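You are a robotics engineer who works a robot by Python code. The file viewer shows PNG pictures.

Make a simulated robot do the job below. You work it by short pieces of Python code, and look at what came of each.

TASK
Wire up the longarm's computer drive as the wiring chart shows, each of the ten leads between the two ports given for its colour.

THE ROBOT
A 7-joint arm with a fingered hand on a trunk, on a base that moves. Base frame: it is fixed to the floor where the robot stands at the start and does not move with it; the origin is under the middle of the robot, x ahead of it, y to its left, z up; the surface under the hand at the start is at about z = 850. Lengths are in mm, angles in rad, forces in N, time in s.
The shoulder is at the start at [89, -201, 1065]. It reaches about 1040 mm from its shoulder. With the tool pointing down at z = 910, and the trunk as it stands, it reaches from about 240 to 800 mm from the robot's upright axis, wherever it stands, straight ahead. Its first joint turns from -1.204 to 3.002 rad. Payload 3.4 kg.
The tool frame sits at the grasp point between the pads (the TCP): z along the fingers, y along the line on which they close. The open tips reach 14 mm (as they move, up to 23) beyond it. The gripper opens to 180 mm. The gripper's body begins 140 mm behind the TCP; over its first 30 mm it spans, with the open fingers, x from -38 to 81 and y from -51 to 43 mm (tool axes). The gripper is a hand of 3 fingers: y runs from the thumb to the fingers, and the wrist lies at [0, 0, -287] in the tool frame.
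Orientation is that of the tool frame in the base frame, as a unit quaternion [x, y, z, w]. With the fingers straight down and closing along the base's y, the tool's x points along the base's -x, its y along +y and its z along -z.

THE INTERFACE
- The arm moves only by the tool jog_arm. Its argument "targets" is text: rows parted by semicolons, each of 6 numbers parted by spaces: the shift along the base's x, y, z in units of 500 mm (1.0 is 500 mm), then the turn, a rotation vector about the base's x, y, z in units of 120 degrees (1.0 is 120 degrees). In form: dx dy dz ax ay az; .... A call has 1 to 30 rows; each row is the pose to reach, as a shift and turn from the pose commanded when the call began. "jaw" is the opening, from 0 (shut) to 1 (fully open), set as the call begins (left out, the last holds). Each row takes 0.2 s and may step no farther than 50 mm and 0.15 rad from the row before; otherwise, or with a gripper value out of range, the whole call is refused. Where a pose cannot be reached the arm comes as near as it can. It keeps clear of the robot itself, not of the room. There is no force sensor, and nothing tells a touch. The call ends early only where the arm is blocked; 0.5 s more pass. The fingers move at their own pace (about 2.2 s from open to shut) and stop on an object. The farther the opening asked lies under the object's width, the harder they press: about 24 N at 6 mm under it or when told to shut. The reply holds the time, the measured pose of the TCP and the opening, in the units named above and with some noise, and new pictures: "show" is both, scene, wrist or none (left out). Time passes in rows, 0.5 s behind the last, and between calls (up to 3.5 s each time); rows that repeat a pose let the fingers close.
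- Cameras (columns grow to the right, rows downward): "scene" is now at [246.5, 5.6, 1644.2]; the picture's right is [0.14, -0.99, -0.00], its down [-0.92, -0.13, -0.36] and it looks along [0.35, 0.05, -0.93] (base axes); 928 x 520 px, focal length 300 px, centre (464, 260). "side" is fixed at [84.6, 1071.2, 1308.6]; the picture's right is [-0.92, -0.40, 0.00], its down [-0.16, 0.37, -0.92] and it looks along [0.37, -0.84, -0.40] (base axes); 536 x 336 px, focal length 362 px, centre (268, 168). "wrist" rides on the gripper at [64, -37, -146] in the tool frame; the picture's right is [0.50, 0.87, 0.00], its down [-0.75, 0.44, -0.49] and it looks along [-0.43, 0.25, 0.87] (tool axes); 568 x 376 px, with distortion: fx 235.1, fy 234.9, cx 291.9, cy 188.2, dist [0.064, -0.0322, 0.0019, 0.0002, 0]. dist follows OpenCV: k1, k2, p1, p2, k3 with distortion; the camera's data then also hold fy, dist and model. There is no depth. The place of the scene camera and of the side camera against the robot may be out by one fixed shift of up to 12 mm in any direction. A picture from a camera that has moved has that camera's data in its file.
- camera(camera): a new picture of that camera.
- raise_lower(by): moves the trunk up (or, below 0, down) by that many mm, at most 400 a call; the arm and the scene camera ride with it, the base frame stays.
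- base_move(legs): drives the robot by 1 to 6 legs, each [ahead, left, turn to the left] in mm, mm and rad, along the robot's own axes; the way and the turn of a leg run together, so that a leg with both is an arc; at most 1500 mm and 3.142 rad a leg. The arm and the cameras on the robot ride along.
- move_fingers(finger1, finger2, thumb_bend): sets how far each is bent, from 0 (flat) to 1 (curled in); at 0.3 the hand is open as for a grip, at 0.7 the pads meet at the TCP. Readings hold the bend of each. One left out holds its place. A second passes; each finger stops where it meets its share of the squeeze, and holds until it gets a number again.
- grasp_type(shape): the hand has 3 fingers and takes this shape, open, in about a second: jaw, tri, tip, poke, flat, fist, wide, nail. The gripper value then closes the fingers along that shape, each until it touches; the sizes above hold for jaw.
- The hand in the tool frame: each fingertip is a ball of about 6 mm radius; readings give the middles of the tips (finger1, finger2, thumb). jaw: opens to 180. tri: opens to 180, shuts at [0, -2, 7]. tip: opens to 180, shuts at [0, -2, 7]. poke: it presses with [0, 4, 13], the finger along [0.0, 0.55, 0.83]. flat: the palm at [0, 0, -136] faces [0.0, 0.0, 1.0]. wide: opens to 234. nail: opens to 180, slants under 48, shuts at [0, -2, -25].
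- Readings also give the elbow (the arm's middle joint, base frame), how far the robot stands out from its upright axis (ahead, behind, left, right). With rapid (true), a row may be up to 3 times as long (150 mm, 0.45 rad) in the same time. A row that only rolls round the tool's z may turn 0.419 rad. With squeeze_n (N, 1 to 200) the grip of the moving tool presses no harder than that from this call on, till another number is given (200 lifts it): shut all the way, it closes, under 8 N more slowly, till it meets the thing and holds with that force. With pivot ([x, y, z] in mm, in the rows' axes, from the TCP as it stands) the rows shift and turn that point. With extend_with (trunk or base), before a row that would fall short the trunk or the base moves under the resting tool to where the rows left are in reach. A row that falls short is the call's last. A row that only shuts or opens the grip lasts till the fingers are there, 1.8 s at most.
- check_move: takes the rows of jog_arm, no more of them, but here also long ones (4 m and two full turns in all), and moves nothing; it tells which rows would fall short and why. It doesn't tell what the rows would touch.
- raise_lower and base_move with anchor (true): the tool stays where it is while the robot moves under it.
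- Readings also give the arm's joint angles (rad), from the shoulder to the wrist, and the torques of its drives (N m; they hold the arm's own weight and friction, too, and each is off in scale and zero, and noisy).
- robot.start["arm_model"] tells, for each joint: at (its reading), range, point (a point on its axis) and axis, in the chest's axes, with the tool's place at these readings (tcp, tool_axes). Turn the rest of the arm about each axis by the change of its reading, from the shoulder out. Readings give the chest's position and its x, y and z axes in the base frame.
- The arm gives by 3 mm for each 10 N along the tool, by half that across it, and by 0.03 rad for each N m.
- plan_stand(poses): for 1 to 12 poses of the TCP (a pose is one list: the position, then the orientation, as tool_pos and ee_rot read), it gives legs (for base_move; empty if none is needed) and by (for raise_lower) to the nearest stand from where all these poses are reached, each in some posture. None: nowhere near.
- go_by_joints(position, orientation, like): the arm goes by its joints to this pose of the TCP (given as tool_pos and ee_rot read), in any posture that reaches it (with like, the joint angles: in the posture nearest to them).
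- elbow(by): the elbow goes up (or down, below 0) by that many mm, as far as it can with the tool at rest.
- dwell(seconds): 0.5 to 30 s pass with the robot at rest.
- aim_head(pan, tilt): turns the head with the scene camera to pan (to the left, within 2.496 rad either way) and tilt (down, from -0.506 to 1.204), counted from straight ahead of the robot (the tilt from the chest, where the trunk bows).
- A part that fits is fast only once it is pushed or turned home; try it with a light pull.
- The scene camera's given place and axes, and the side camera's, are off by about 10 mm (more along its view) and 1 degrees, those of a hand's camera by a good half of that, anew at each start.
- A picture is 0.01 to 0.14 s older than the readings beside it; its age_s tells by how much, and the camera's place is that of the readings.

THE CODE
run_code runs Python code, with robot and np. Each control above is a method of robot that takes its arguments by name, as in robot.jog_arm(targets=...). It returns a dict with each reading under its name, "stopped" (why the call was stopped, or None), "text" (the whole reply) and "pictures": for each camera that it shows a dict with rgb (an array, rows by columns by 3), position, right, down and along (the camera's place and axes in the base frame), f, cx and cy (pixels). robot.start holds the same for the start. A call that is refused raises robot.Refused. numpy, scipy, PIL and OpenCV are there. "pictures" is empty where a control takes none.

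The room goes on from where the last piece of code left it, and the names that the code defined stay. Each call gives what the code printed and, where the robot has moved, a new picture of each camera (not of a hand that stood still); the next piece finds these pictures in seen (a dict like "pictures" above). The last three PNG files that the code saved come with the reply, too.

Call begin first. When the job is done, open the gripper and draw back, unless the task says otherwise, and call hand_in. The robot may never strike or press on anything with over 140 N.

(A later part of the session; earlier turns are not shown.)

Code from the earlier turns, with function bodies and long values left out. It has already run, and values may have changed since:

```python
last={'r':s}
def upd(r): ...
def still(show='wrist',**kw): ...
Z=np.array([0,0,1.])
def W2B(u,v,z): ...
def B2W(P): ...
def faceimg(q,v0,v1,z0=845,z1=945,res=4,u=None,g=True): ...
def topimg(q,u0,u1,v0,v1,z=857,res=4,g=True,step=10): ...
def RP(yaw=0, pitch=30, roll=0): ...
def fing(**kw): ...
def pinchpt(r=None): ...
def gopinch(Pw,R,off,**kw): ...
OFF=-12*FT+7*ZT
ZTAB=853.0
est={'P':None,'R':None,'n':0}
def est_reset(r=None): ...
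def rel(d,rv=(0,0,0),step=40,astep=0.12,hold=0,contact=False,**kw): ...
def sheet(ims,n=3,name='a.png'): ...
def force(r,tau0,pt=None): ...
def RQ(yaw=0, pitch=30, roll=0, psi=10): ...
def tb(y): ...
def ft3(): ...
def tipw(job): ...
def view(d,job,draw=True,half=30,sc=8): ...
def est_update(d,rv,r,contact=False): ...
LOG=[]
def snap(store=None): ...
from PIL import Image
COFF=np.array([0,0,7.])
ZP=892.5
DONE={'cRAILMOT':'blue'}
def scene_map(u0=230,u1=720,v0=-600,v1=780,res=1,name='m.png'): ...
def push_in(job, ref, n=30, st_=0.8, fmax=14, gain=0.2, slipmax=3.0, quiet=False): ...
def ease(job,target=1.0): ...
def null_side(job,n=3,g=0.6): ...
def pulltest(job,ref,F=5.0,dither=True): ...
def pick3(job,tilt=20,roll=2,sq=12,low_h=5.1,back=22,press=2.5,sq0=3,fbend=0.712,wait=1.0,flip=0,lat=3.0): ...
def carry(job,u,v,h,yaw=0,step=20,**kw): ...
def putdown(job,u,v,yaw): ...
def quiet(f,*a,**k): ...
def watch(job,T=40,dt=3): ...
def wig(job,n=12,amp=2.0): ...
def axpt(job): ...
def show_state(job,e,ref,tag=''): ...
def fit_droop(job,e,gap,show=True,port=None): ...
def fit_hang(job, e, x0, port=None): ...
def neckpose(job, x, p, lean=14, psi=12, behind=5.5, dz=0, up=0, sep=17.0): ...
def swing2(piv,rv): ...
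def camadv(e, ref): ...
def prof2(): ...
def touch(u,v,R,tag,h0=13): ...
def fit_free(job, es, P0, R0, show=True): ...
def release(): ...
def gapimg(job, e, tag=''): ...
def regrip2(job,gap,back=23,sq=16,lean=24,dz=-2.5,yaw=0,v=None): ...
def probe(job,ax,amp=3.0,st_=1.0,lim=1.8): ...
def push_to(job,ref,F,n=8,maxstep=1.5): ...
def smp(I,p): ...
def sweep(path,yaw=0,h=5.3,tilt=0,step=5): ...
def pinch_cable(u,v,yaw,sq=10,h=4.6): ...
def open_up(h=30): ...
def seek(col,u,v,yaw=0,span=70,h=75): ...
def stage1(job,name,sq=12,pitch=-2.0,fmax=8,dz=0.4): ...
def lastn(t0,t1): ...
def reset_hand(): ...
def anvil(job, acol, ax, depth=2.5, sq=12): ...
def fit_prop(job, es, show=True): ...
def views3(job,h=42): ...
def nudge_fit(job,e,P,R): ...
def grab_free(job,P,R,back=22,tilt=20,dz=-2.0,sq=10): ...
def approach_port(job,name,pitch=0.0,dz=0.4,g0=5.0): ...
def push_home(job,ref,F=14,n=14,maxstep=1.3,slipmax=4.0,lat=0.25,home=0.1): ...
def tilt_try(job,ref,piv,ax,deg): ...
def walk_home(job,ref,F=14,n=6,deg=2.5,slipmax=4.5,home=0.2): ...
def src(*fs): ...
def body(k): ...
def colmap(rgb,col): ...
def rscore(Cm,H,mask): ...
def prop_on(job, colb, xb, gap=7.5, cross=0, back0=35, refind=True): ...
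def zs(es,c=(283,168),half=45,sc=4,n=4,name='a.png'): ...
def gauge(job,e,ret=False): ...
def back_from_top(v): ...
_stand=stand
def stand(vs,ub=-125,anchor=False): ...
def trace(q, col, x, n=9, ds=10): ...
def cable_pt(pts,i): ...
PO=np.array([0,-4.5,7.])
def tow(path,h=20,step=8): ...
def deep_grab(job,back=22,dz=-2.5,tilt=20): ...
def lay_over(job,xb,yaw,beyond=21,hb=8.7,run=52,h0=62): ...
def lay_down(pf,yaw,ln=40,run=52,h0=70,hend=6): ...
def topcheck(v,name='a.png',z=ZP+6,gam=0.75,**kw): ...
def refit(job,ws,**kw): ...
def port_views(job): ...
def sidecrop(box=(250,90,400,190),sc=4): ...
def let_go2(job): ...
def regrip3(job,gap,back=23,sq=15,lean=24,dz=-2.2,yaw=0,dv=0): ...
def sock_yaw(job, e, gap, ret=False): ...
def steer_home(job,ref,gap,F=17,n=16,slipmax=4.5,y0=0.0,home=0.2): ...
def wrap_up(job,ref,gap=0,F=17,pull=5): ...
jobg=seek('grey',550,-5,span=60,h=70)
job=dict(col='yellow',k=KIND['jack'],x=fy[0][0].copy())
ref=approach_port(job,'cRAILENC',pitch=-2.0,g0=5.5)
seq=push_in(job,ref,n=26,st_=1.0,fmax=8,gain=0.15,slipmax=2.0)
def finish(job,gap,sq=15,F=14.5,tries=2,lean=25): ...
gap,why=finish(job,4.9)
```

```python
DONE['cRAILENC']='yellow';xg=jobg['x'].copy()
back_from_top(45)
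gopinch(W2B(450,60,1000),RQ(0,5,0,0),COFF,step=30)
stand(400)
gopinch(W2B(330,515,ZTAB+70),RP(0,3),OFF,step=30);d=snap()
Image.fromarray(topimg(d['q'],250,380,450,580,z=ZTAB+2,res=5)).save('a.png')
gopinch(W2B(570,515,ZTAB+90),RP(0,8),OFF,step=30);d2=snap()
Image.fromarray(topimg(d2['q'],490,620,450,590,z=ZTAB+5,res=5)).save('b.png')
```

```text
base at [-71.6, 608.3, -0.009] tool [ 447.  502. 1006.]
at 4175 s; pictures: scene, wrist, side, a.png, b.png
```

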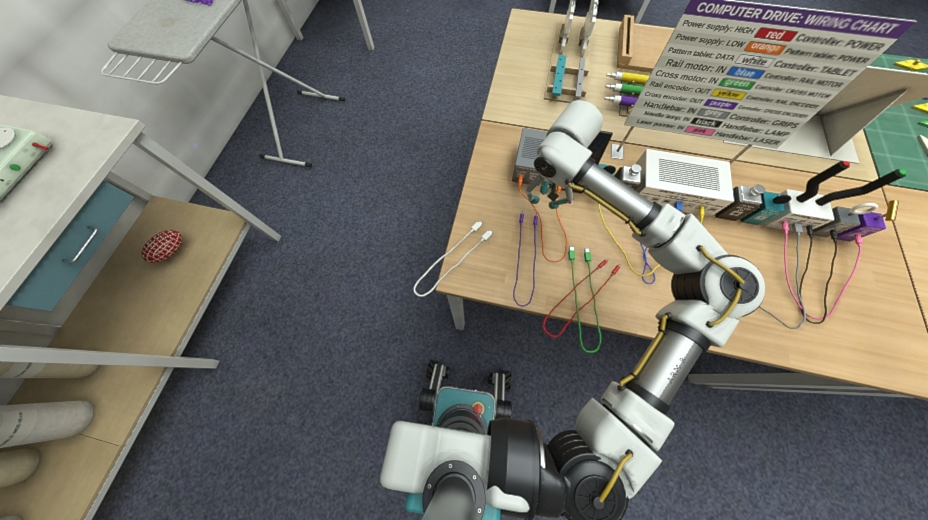

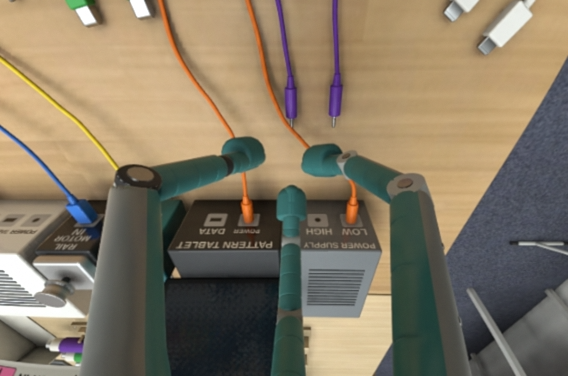

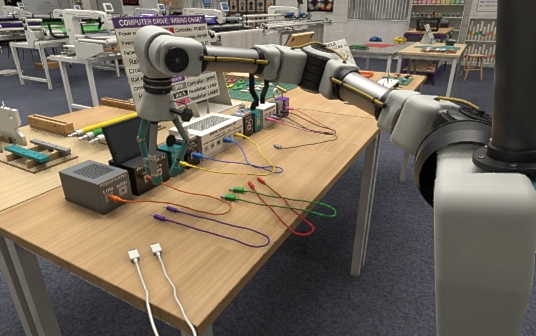

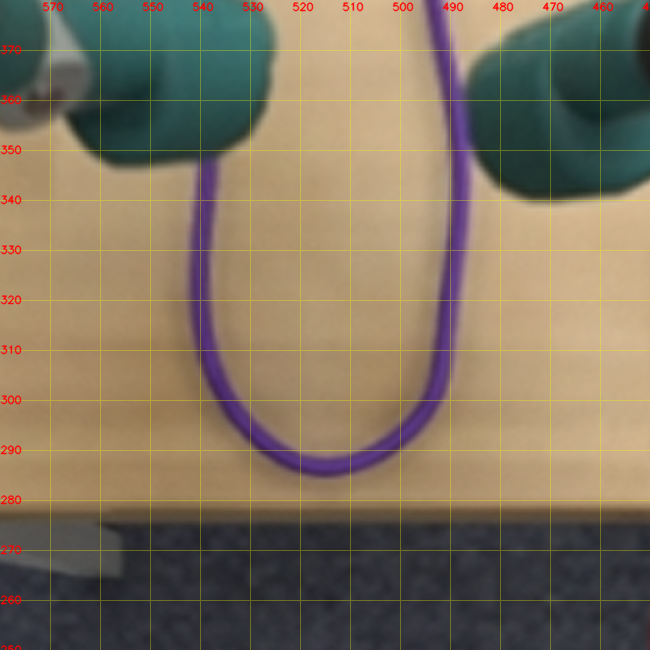

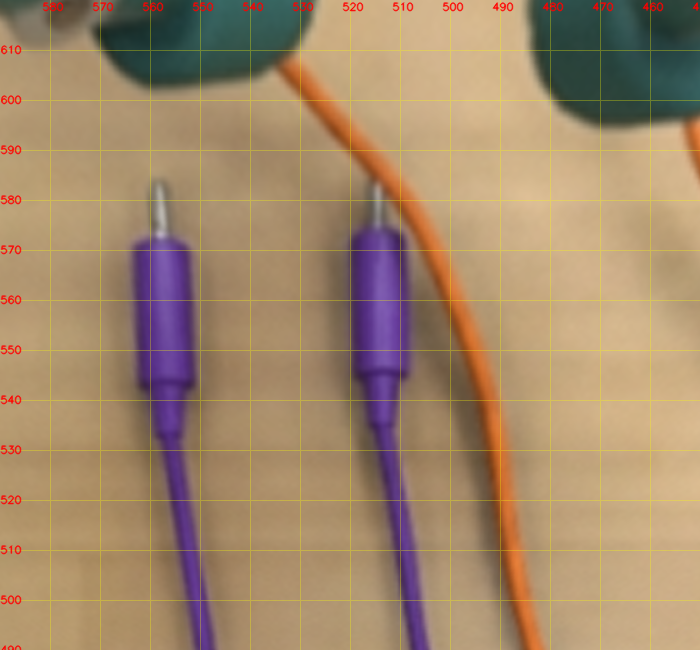

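```python
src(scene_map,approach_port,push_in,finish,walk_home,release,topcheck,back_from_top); scene_map(res=1.2)
```

```text
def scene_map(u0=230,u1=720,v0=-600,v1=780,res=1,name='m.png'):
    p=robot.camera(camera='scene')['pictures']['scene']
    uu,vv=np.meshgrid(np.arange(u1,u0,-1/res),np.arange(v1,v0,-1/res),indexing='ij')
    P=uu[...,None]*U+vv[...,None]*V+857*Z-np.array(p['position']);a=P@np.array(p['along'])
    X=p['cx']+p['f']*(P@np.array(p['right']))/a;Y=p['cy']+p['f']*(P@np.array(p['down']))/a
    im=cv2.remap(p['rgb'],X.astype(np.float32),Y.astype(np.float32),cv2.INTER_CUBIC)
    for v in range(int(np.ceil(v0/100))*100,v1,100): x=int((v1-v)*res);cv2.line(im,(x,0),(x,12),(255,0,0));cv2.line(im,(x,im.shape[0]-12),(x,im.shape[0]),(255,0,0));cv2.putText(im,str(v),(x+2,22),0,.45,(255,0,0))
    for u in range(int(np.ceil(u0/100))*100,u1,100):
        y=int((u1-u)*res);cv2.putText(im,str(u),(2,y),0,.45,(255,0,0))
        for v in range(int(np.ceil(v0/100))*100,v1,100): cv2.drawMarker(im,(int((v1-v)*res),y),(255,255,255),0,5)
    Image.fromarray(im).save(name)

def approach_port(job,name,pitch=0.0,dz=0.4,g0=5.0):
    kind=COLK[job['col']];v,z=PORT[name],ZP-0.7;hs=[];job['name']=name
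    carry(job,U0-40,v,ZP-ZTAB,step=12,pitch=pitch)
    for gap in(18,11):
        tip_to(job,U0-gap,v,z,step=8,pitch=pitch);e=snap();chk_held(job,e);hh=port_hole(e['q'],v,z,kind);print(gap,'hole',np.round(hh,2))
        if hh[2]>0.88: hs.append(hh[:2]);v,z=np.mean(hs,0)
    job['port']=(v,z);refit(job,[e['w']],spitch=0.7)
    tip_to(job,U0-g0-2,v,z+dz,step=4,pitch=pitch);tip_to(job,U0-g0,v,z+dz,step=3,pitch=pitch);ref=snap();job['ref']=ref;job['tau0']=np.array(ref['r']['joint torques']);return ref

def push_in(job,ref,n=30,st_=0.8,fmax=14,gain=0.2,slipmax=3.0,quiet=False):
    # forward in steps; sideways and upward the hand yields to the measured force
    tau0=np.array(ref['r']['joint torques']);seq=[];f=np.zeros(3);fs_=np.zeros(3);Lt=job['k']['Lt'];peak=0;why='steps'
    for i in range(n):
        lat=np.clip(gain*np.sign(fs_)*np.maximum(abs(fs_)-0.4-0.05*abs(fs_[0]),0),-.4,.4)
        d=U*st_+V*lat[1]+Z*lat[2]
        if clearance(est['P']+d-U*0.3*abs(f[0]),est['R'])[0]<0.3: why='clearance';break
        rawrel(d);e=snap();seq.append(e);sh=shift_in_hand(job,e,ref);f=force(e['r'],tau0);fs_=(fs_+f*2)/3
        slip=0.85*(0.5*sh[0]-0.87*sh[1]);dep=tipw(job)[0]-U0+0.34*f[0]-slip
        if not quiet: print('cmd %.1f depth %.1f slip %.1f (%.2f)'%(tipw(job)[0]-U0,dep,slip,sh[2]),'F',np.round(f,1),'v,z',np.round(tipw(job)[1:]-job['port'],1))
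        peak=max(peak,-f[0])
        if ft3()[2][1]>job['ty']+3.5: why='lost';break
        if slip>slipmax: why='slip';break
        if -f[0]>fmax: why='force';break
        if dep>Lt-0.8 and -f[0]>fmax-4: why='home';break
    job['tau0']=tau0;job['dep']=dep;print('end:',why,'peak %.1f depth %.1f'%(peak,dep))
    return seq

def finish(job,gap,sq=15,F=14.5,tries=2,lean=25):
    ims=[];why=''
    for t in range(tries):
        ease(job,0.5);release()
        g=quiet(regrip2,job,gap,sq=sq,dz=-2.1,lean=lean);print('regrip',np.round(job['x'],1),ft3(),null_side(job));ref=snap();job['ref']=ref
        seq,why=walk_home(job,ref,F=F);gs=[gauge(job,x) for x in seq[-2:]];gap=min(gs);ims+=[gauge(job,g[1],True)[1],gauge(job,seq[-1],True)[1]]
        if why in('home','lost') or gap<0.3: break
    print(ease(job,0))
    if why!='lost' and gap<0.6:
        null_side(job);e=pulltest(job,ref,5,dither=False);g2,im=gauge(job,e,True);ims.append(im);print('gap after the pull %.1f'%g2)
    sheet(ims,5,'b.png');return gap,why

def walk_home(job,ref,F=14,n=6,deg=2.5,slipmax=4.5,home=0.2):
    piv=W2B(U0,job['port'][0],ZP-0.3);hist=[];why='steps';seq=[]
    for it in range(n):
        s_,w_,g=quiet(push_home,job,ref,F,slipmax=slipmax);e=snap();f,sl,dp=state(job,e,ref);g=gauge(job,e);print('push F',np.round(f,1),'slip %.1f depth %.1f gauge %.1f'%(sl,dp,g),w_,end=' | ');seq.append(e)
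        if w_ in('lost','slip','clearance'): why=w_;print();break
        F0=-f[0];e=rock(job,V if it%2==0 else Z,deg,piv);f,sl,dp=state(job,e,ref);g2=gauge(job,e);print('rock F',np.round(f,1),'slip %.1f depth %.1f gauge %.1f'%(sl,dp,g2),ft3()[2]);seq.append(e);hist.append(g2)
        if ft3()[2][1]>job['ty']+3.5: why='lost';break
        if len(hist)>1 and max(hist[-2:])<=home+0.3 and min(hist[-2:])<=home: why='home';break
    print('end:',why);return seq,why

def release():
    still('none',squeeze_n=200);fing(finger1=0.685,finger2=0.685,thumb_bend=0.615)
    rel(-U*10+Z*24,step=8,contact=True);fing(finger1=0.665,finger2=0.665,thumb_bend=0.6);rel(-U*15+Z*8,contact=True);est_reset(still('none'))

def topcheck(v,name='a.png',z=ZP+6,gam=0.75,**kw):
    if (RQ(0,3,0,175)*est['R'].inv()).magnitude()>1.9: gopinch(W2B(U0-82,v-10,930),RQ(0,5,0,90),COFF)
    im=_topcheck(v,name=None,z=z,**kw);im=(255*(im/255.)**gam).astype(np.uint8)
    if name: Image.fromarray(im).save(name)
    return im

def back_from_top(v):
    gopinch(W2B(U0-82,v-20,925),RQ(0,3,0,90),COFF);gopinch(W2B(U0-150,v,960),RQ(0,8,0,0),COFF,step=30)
at 4175 s; pictures: m.png
```

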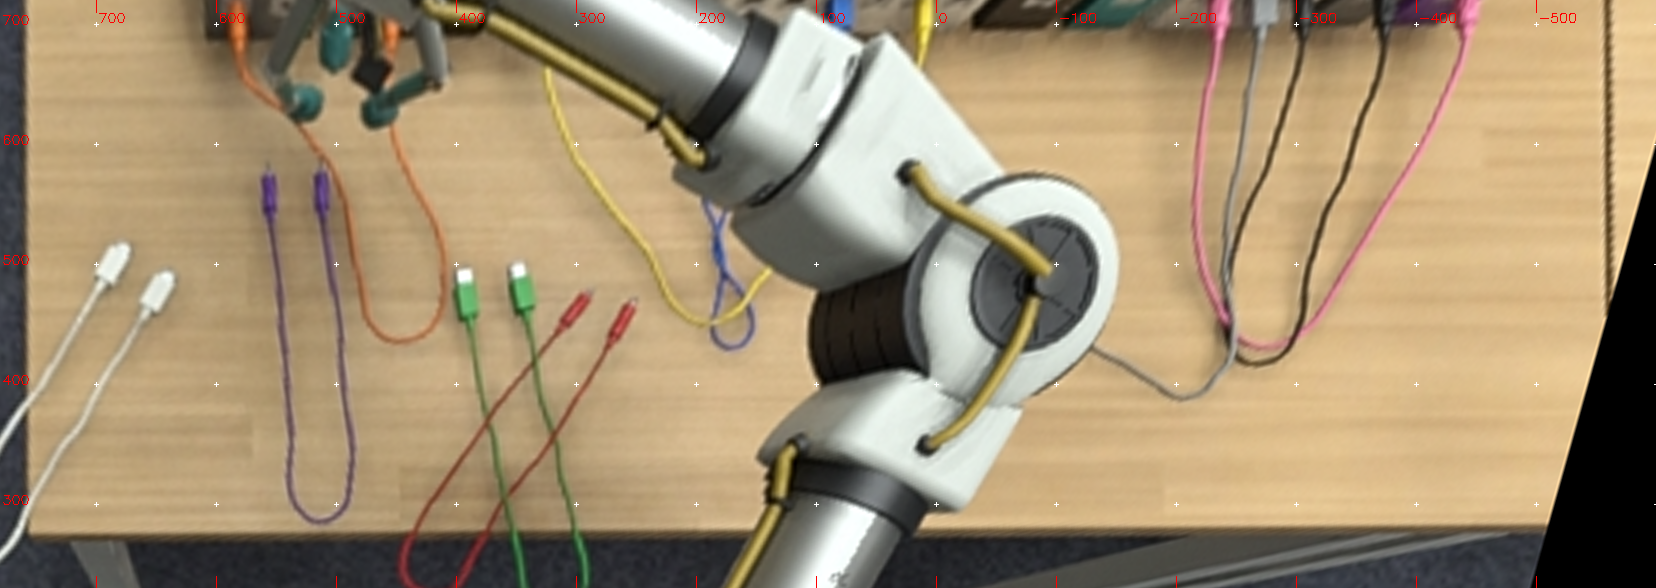

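```python
gopinch(W2B(420,515,ZTAB+90),RQ(-45,0,0,0),PO,step=30)
gopinch(W2B(290,515,ZTAB+45),RQ(-90,0,0,0),PO,step=30);e=snap()
Image.fromarray(topimg(e['q'],240,350,460,570,z=855,res=7)).save('a.png');print(PO,ft3())
```

```text
[ 0.  -4.5  7. ] [[12.8, 7.4, 7.1], [-12.8, 8.4, 6.3], [0.7, -28.7, 7.1]]
at 4179 s; pictures: scene, wrist, side, a.png
```

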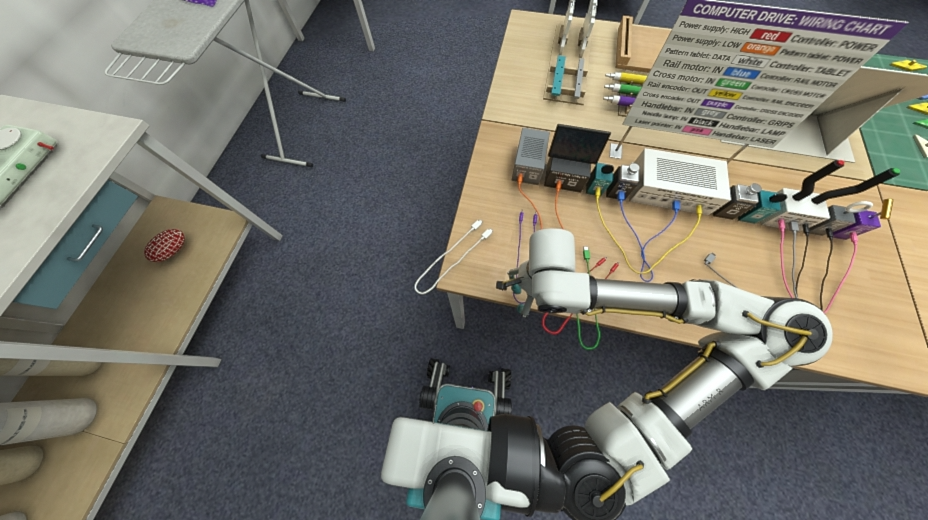

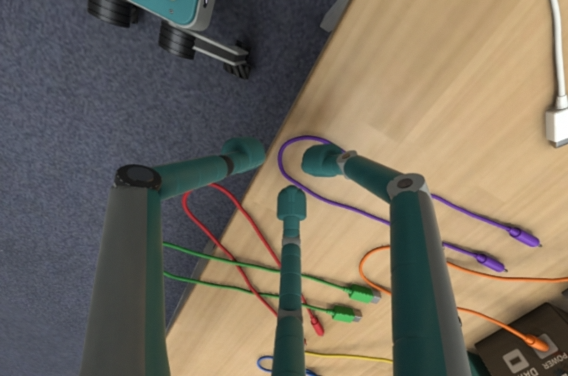

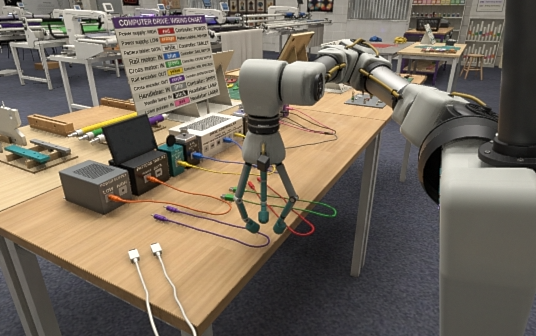

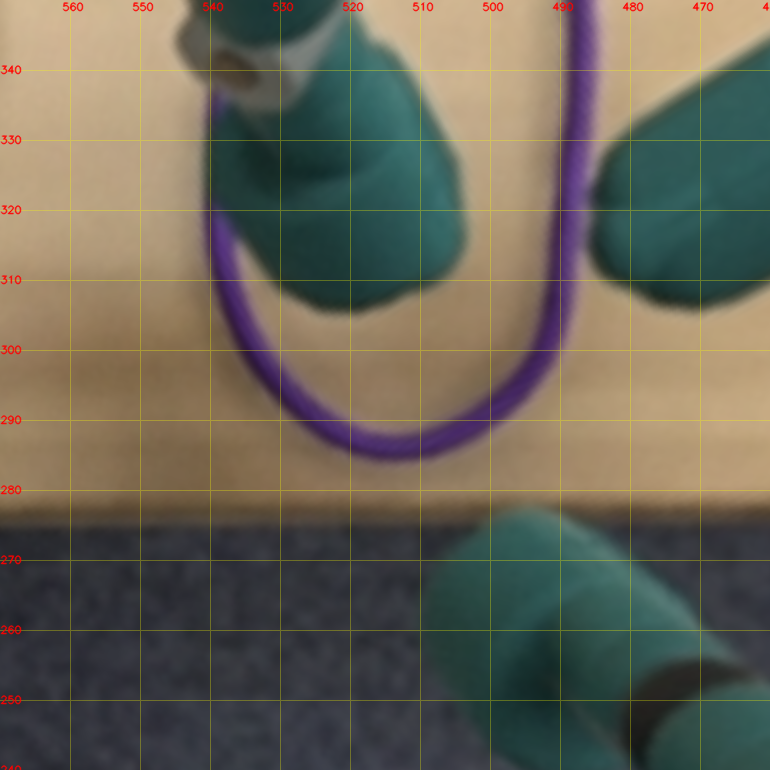

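```python
es=pinch_cable(286.5,513,-90,sq=10,h=5.0);zs(es)
```

```text
[[3.1, 2.2, 8.5], [-3.1, 1.4, 7.6], [-0.2, -5.9, 7.8]]
[[2.6, 3.0, 7.8], [-3.2, 3.6, 8.5], [-0.3, -4.2, 6.9]]
at 4191 s; pictures: scene, wrist, side, a.png
```

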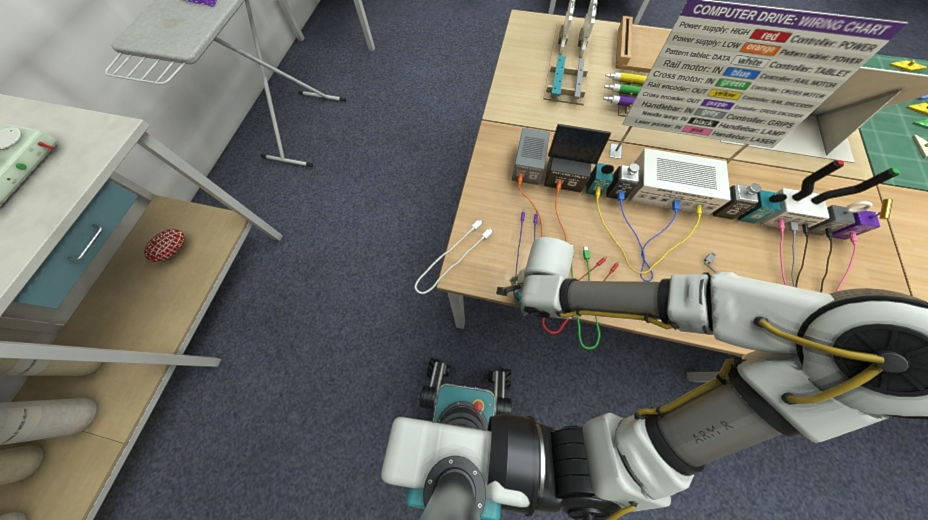

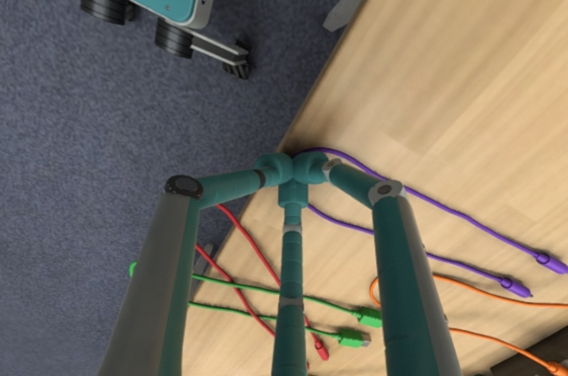

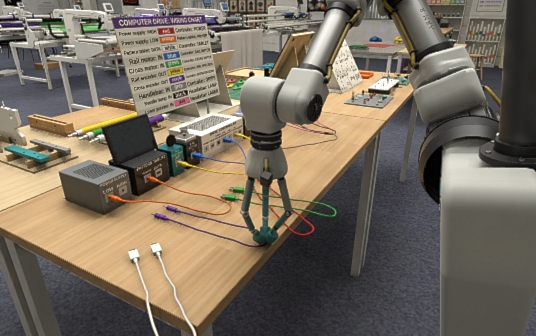

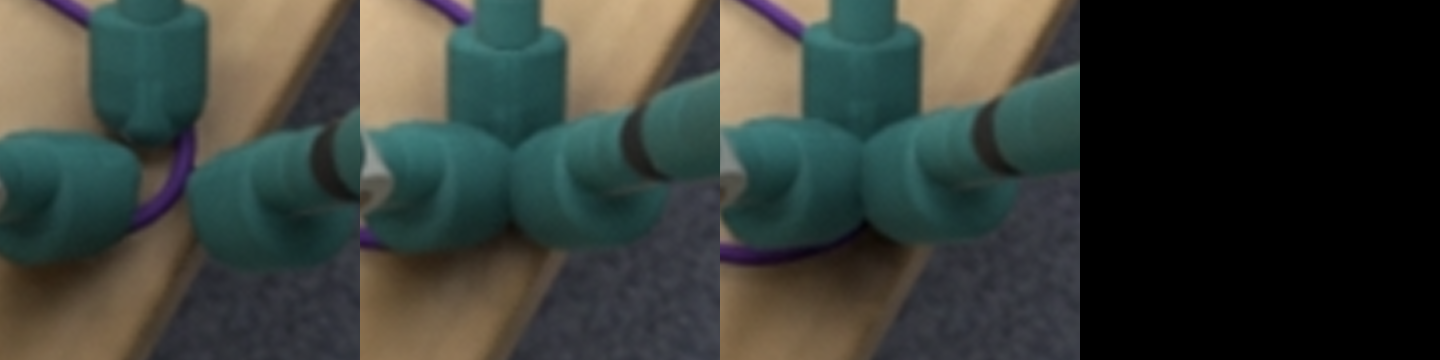

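```python
rel(Z*15,step=5,contact=True);e=snap();print(ft3());zs(es+[e])
```

```text
[[2.6, 3.0, 7.8], [-3.2, 3.6, 8.5], [-0.3, -4.2, 6.9]]
at 4194 s; pictures: scene, wrist, side, a.png
```

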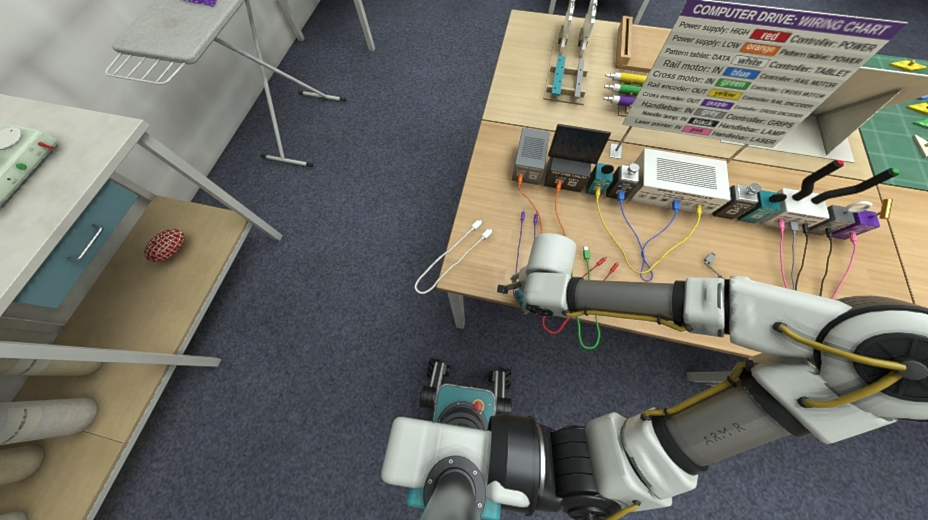

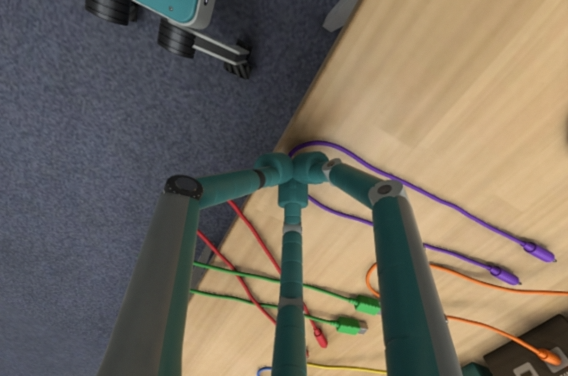

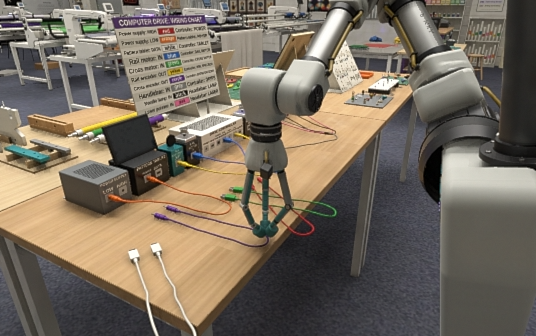

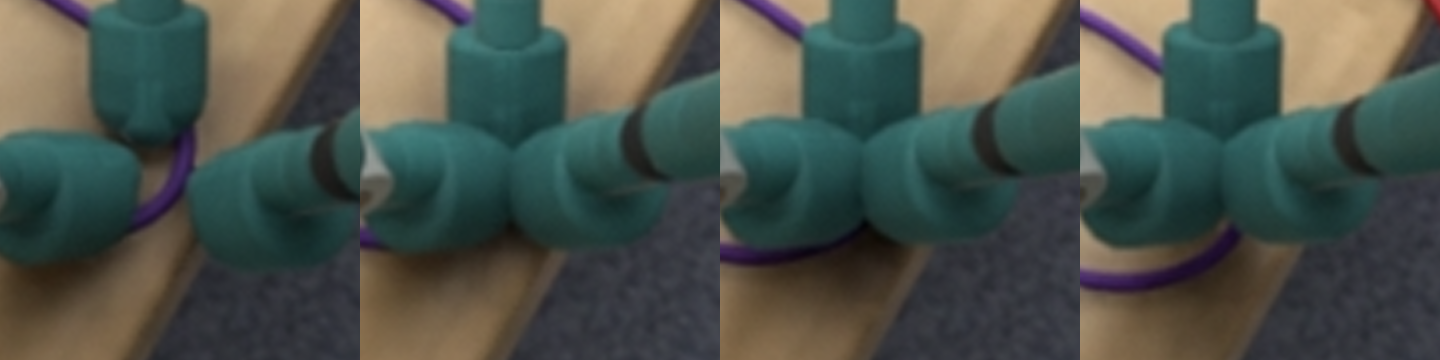

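```python
open_up(10)
def pinch_cable2(u,v,yaw,sq=10,F=2.5,hmin=2.0):
    R=RQ(yaw,0,0,0);o=np.array([0,-4.5,7.]);gopinch(W2B(u,v,ZTAB+30),R,o,step=25)
    still('none',squeeze_n=200);fing(finger1=0.68,finger2=0.68,thumb_bend=0.62);fing(finger1=0.695,finger2=0.695,thumb_bend=tb(-16))
    gopinch(W2B(u,v,ZTAB+12),R,o,step=8);gopinch(W2B(u,v,ZTAB+8),R,o,step=2,contact=True);tau0=np.array(snap()['r']['joint torques']);h=8
    while h>hmin+0.1:
        h-=1 if h>5.1 else 0.7;gopinch(W2B(u,v,ZTAB+h),R,o,step=3,contact=True,tmargin=-5);e0=snap();f=force(e0['r'],tau0);print('h %.1f'%h,np.round(f,1),end=' | ')
        if f[2]>F: break
    still('none',jaw=0,squeeze_n=sq);upd(robot.dwell(seconds=0.5));e1=snap();print(ft3())
    rel(Z*12,step=3,contact=True);e2=snap();print(ft3());return [e0,e1,e2]
es=pinch_cable2(287.5,513,-90);zs(es)
```

```text
h 7.0 [-0.2  0.1  0.9] | h 6.0 [ 0.5  0.2 -0.6] | h 5.0 [ 0.8 -0.   1.6] | h 4.3 [ 0.5 -0.1  1.8] | h 3.6 [-0.4 -0.3  5. ] | [[2.7, 2.8, 7.9], [-2.7, 2.8, 8.0], [0.5, -6.9, 8.2]]
[[2.7, 2.8, 7.9], [-2.7, 2.8, 8.0], [-0.5, -5.3, 8.2]]
at 4213 s; pictures: scene, wrist, side, a.png
```

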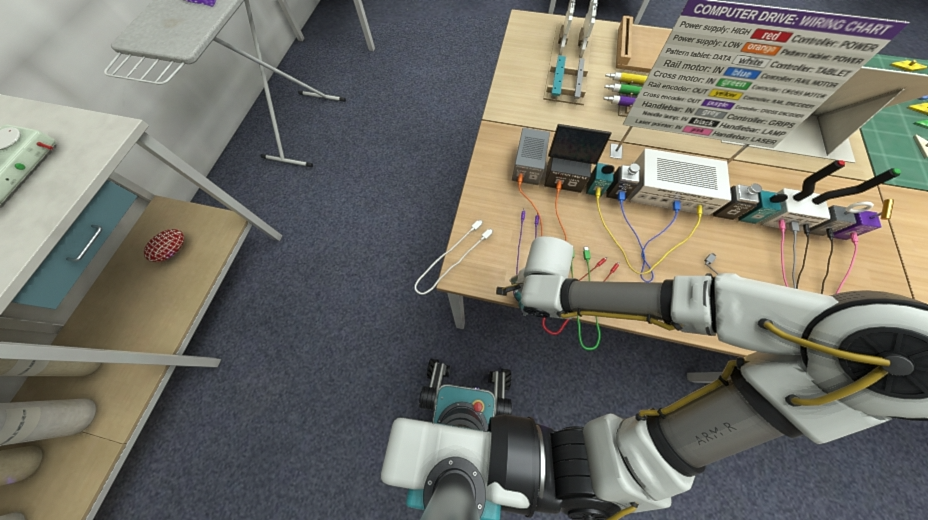

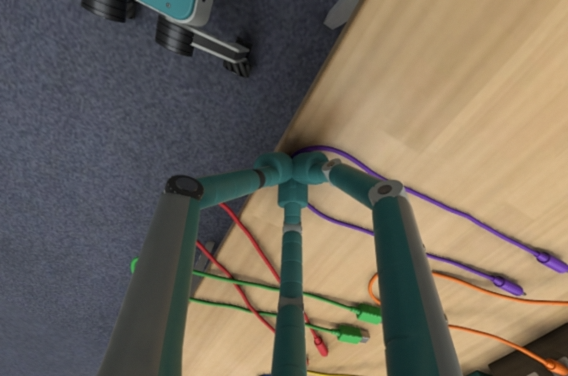

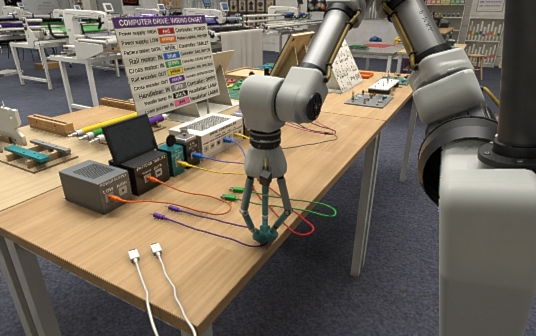

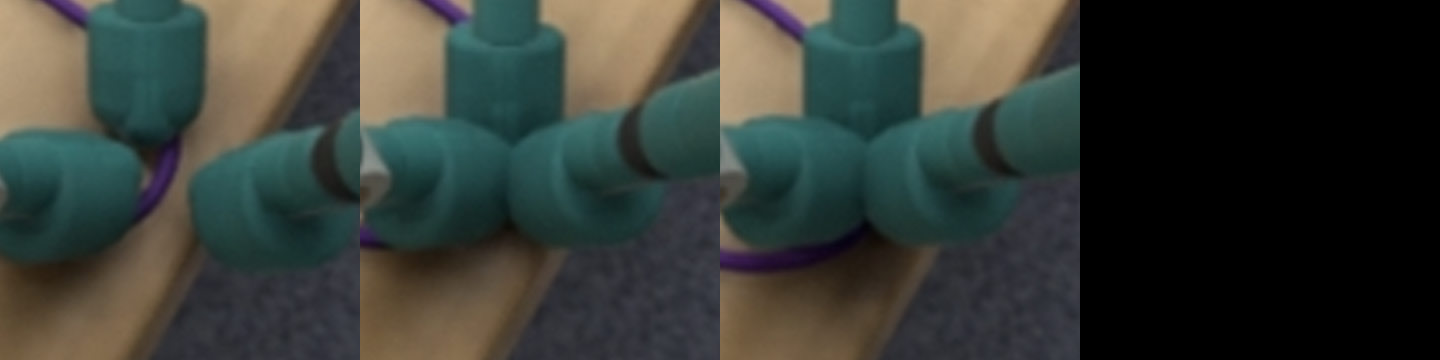

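```python
rel(Z*15,step=5,contact=True);e=snap();print(ft3());zs(es+[e]);Image.fromarray(topimg(e['q'],240,350,460,570,z=855,res=6)).save('b.png')
```

```text
[[2.7, 2.8, 7.9], [-2.7, 2.8, 8.0], [-0.5, -5.3, 8.2]]
at 4217 s; pictures: scene, wrist, side, a.png, b.png
```

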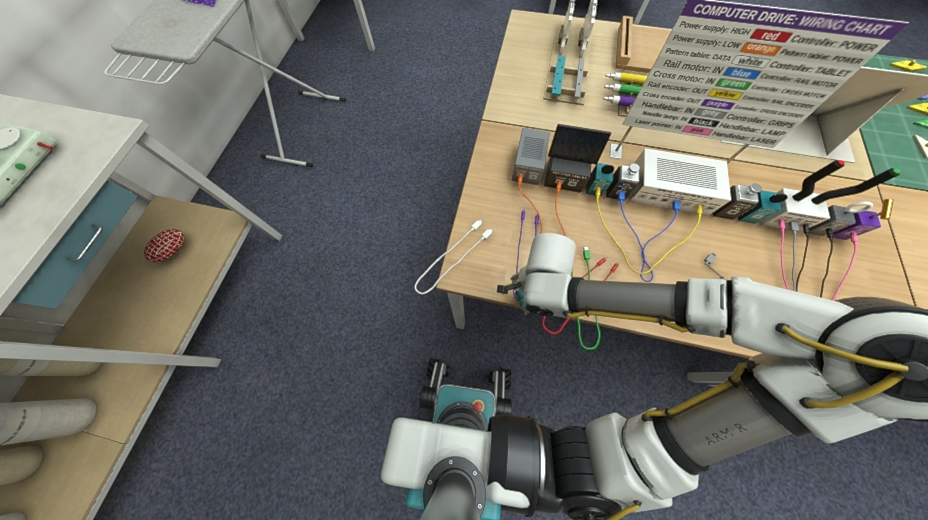

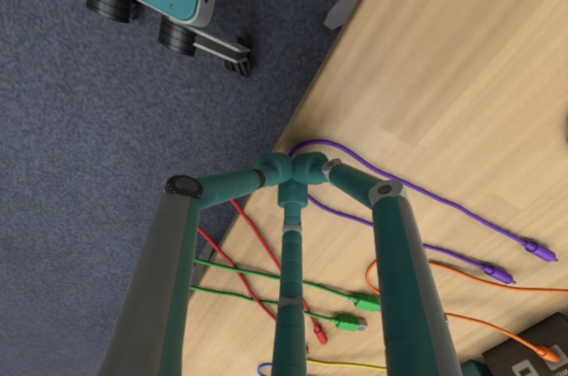

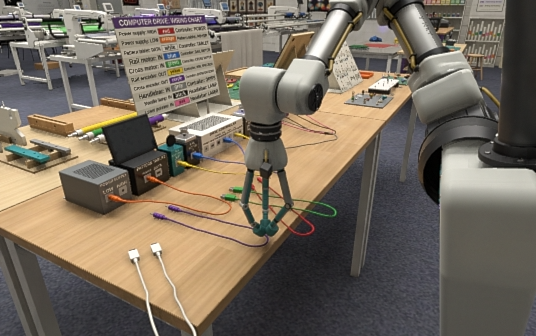

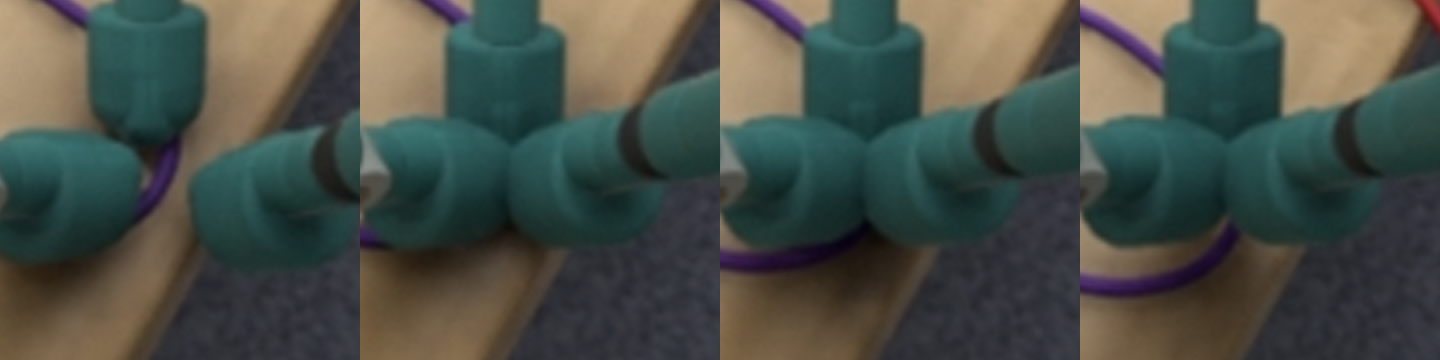

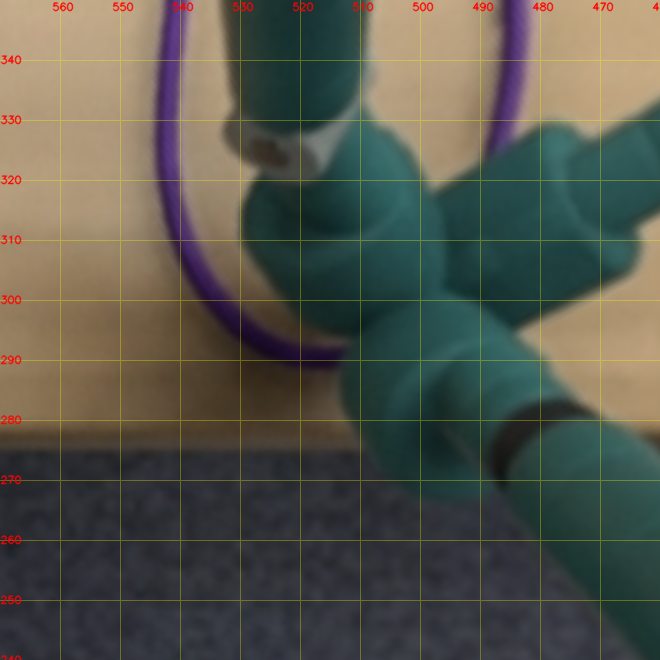

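```python
open_up(5)
R=RQ(-90,0,0,0)
fing(finger1=0.68,finger2=0.68,thumb_bend=0.62);fing(finger1=0.695,finger2=0.695,thumb_bend=tb(-18))
gopinch(W2B(295,514,ZTAB+15),R,PO,step=10);gopinch(W2B(295,514,ZTAB+4.7),R,PO,step=3,contact=True,tmargin=-5);es=[snap()]
gopinch(W2B(275,514,ZTAB+4.5),R,PO,step=4,contact=True,tmargin=-5);es.append(snap())
gopinch(W2B(260,514,ZTAB+3.0),R,PO,step=4,contact=True,tmargin=-9);es.append(snap());print(ft3());zs(es)
```

```text
Traceback (most recent call last):
  File "code53", line 49, in safe
    return goto(P,R,**kw)
  File "code21", line 30, in goto
    return rel(*delta(P,R),**kw)
  File "code21", line 24, in rel
    est_update(d/k,rv/k,r,contact)
    ~~~~~~~~~~^^^^^^^^^^^^^^^^^^^^
  File "code53", line 11, in est_update
    raise RuntimeError('pose off the command by %s %s'%(e,er))
RuntimeError: pose off the command by [ 8.49 -0.46  0.  ] [0.01 0.   0.  ]
at 4228 s; pictures: scene, wrist, side
```

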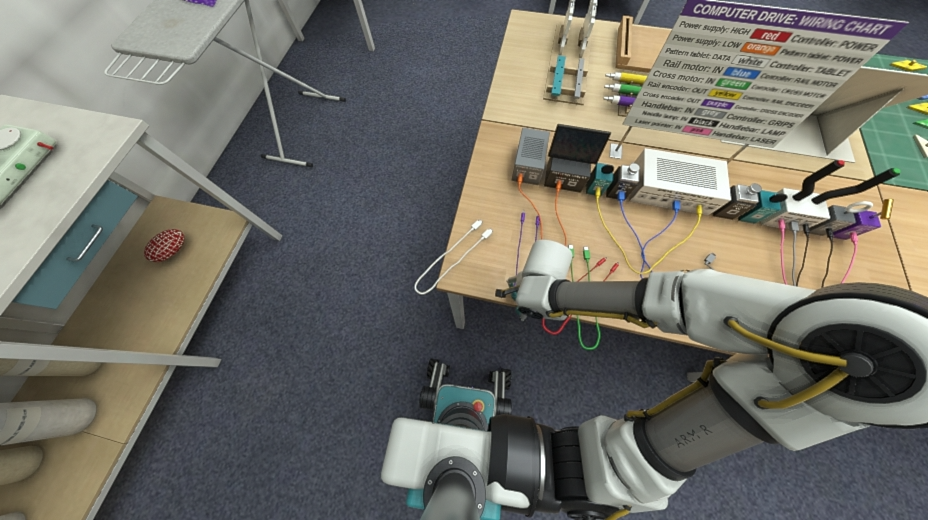

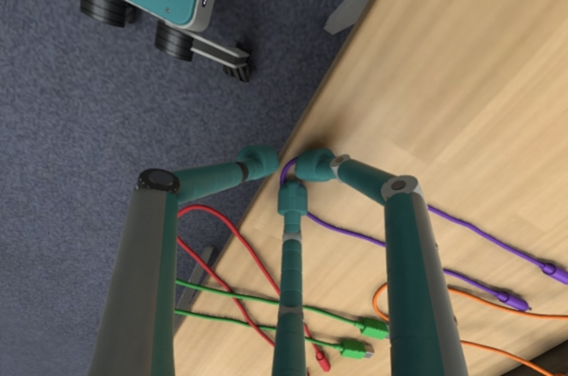

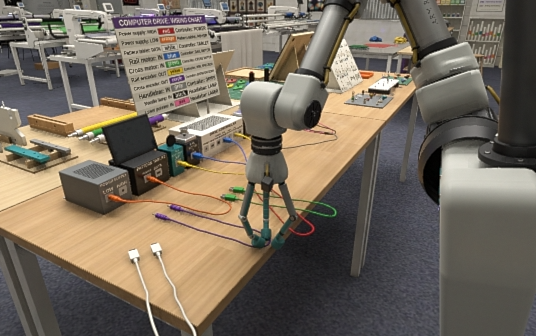

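```python
print(last['r']['text'][:900]);print(B2W(np.array(last['r']['tool_pos'])),B2W(est['P']));print(force(last['r'],np.array(es[0]['r']['joint torques'])));print(len(es));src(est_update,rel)
```

```text
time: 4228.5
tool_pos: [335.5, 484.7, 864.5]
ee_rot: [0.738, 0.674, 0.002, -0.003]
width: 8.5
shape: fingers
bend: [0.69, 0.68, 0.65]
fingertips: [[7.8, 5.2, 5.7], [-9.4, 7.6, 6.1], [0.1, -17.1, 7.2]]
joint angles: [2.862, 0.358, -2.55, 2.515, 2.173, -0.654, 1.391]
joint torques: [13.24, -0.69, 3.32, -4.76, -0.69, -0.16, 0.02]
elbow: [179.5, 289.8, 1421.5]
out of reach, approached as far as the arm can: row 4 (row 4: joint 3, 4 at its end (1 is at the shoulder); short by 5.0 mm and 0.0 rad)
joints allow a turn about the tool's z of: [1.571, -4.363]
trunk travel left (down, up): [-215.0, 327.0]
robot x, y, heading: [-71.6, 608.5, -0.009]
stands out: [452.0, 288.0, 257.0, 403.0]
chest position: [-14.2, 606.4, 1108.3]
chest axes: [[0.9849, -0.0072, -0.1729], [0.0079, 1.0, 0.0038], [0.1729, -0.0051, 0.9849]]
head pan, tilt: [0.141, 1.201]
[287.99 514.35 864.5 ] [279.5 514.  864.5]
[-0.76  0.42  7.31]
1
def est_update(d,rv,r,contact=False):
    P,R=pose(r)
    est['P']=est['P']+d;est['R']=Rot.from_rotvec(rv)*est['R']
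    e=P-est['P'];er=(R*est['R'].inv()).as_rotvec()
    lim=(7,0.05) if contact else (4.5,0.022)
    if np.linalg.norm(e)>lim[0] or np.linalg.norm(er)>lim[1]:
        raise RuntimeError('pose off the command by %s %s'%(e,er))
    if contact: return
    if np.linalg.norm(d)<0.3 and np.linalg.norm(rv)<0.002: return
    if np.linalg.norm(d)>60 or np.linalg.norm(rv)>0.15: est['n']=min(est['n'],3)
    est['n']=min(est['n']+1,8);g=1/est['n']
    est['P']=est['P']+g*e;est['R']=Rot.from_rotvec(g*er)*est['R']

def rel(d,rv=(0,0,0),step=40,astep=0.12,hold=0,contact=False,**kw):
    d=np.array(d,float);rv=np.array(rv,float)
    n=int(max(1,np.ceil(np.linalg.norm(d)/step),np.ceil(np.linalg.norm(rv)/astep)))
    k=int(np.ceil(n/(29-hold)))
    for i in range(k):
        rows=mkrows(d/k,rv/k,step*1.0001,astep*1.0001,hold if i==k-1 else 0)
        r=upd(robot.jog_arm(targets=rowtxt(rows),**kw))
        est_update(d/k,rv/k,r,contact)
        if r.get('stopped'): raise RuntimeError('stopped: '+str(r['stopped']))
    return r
at 4228 s; pictures: none, as the robot has not moved
```

```python
upd(robot.jog_arm(targets='0.004 0 0.006 0 0 0; 0.008 0 0.02 0 0 0; 0.02 0 0.05 0 0 0;0.04 0 0.09 0 0 0'));print(last['r']['text'][:120]);est_reset(still('none'))
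fing(finger1=0.665,finger2=0.665,thumb_bend=0.6)
gopinch(W2B(380,514,ZTAB+60),RQ(-90,0,0,0),PO,step=30)
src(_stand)
stand(400,ub=-200);print(B2W(pinchpt()) if False else B2W(est['P']),last['r']['text'][-330:])
```

```text
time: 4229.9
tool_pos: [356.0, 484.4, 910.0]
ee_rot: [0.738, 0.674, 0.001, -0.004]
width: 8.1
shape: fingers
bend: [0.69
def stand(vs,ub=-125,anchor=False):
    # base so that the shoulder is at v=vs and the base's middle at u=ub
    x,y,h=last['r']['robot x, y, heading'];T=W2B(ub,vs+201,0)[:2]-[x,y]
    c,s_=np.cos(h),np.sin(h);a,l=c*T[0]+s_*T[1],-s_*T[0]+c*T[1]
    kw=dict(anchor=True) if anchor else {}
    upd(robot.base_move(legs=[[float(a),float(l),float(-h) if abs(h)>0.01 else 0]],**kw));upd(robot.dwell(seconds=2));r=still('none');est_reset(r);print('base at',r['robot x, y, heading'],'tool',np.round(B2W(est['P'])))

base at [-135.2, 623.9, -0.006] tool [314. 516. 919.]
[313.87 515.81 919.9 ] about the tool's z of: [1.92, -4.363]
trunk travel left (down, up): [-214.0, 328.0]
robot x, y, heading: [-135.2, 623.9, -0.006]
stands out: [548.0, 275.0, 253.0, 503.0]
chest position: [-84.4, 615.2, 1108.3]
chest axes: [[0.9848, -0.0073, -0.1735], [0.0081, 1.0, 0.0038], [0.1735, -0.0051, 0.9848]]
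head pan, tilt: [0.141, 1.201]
at 4240 s; pictures: scene, wrist, side
```

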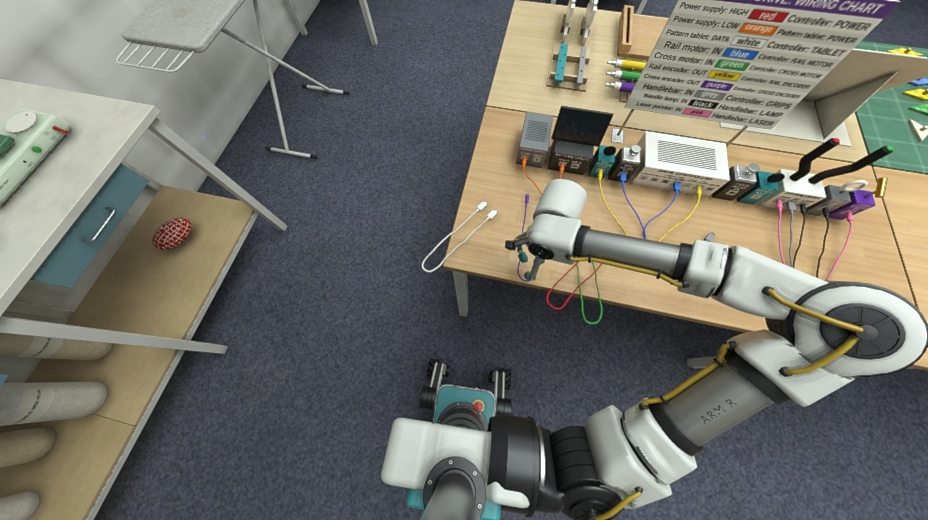

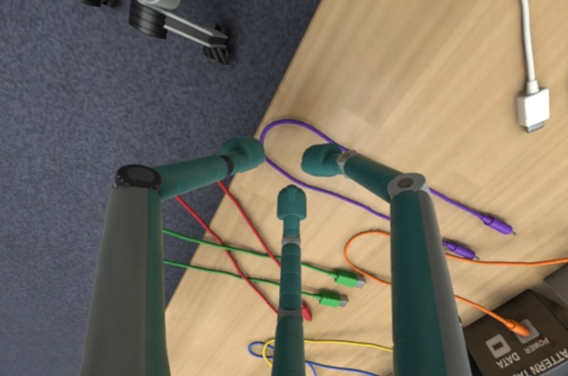

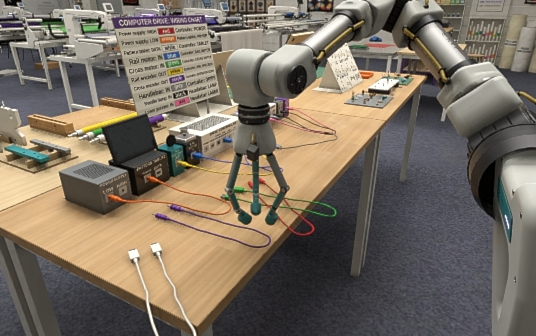

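```python
e=snap();Image.fromarray(topimg(e['q'],240,350,460,570,z=855,res=6)).save('b.png')
R=RQ(-90,0,0,0)
fing(finger1=0.68,finger2=0.68,thumb_bend=0.62);fing(finger1=0.695,finger2=0.695,thumb_bend=tb(-18))
gopinch(W2B(293,514,ZTAB+15),R,PO,step=10);gopinch(W2B(293,514,ZTAB+4.9),R,PO,step=3,contact=True,tmargin=-5);es=[snap()]
gopinch(W2B(275,514,ZTAB+4.9),R,PO,step=4,contact=True,tmargin=-5);es.append(snap())
gopinch(W2B(259,514,ZTAB+3.5),R,PO,step=4,contact=True,tmargin=-9);es.append(snap());print(ft3(),B2W(np.array(last['r']['tool_pos'])));zs(es)
```

```text
[[8.4, 3.8, 6.9], [-8.1, 5.4, 6.6], [0.5, -17.5, 6.9]] [263.99 514.27 862.  ]
at 4248 s; pictures: scene, wrist, side, b.png, a.png
```

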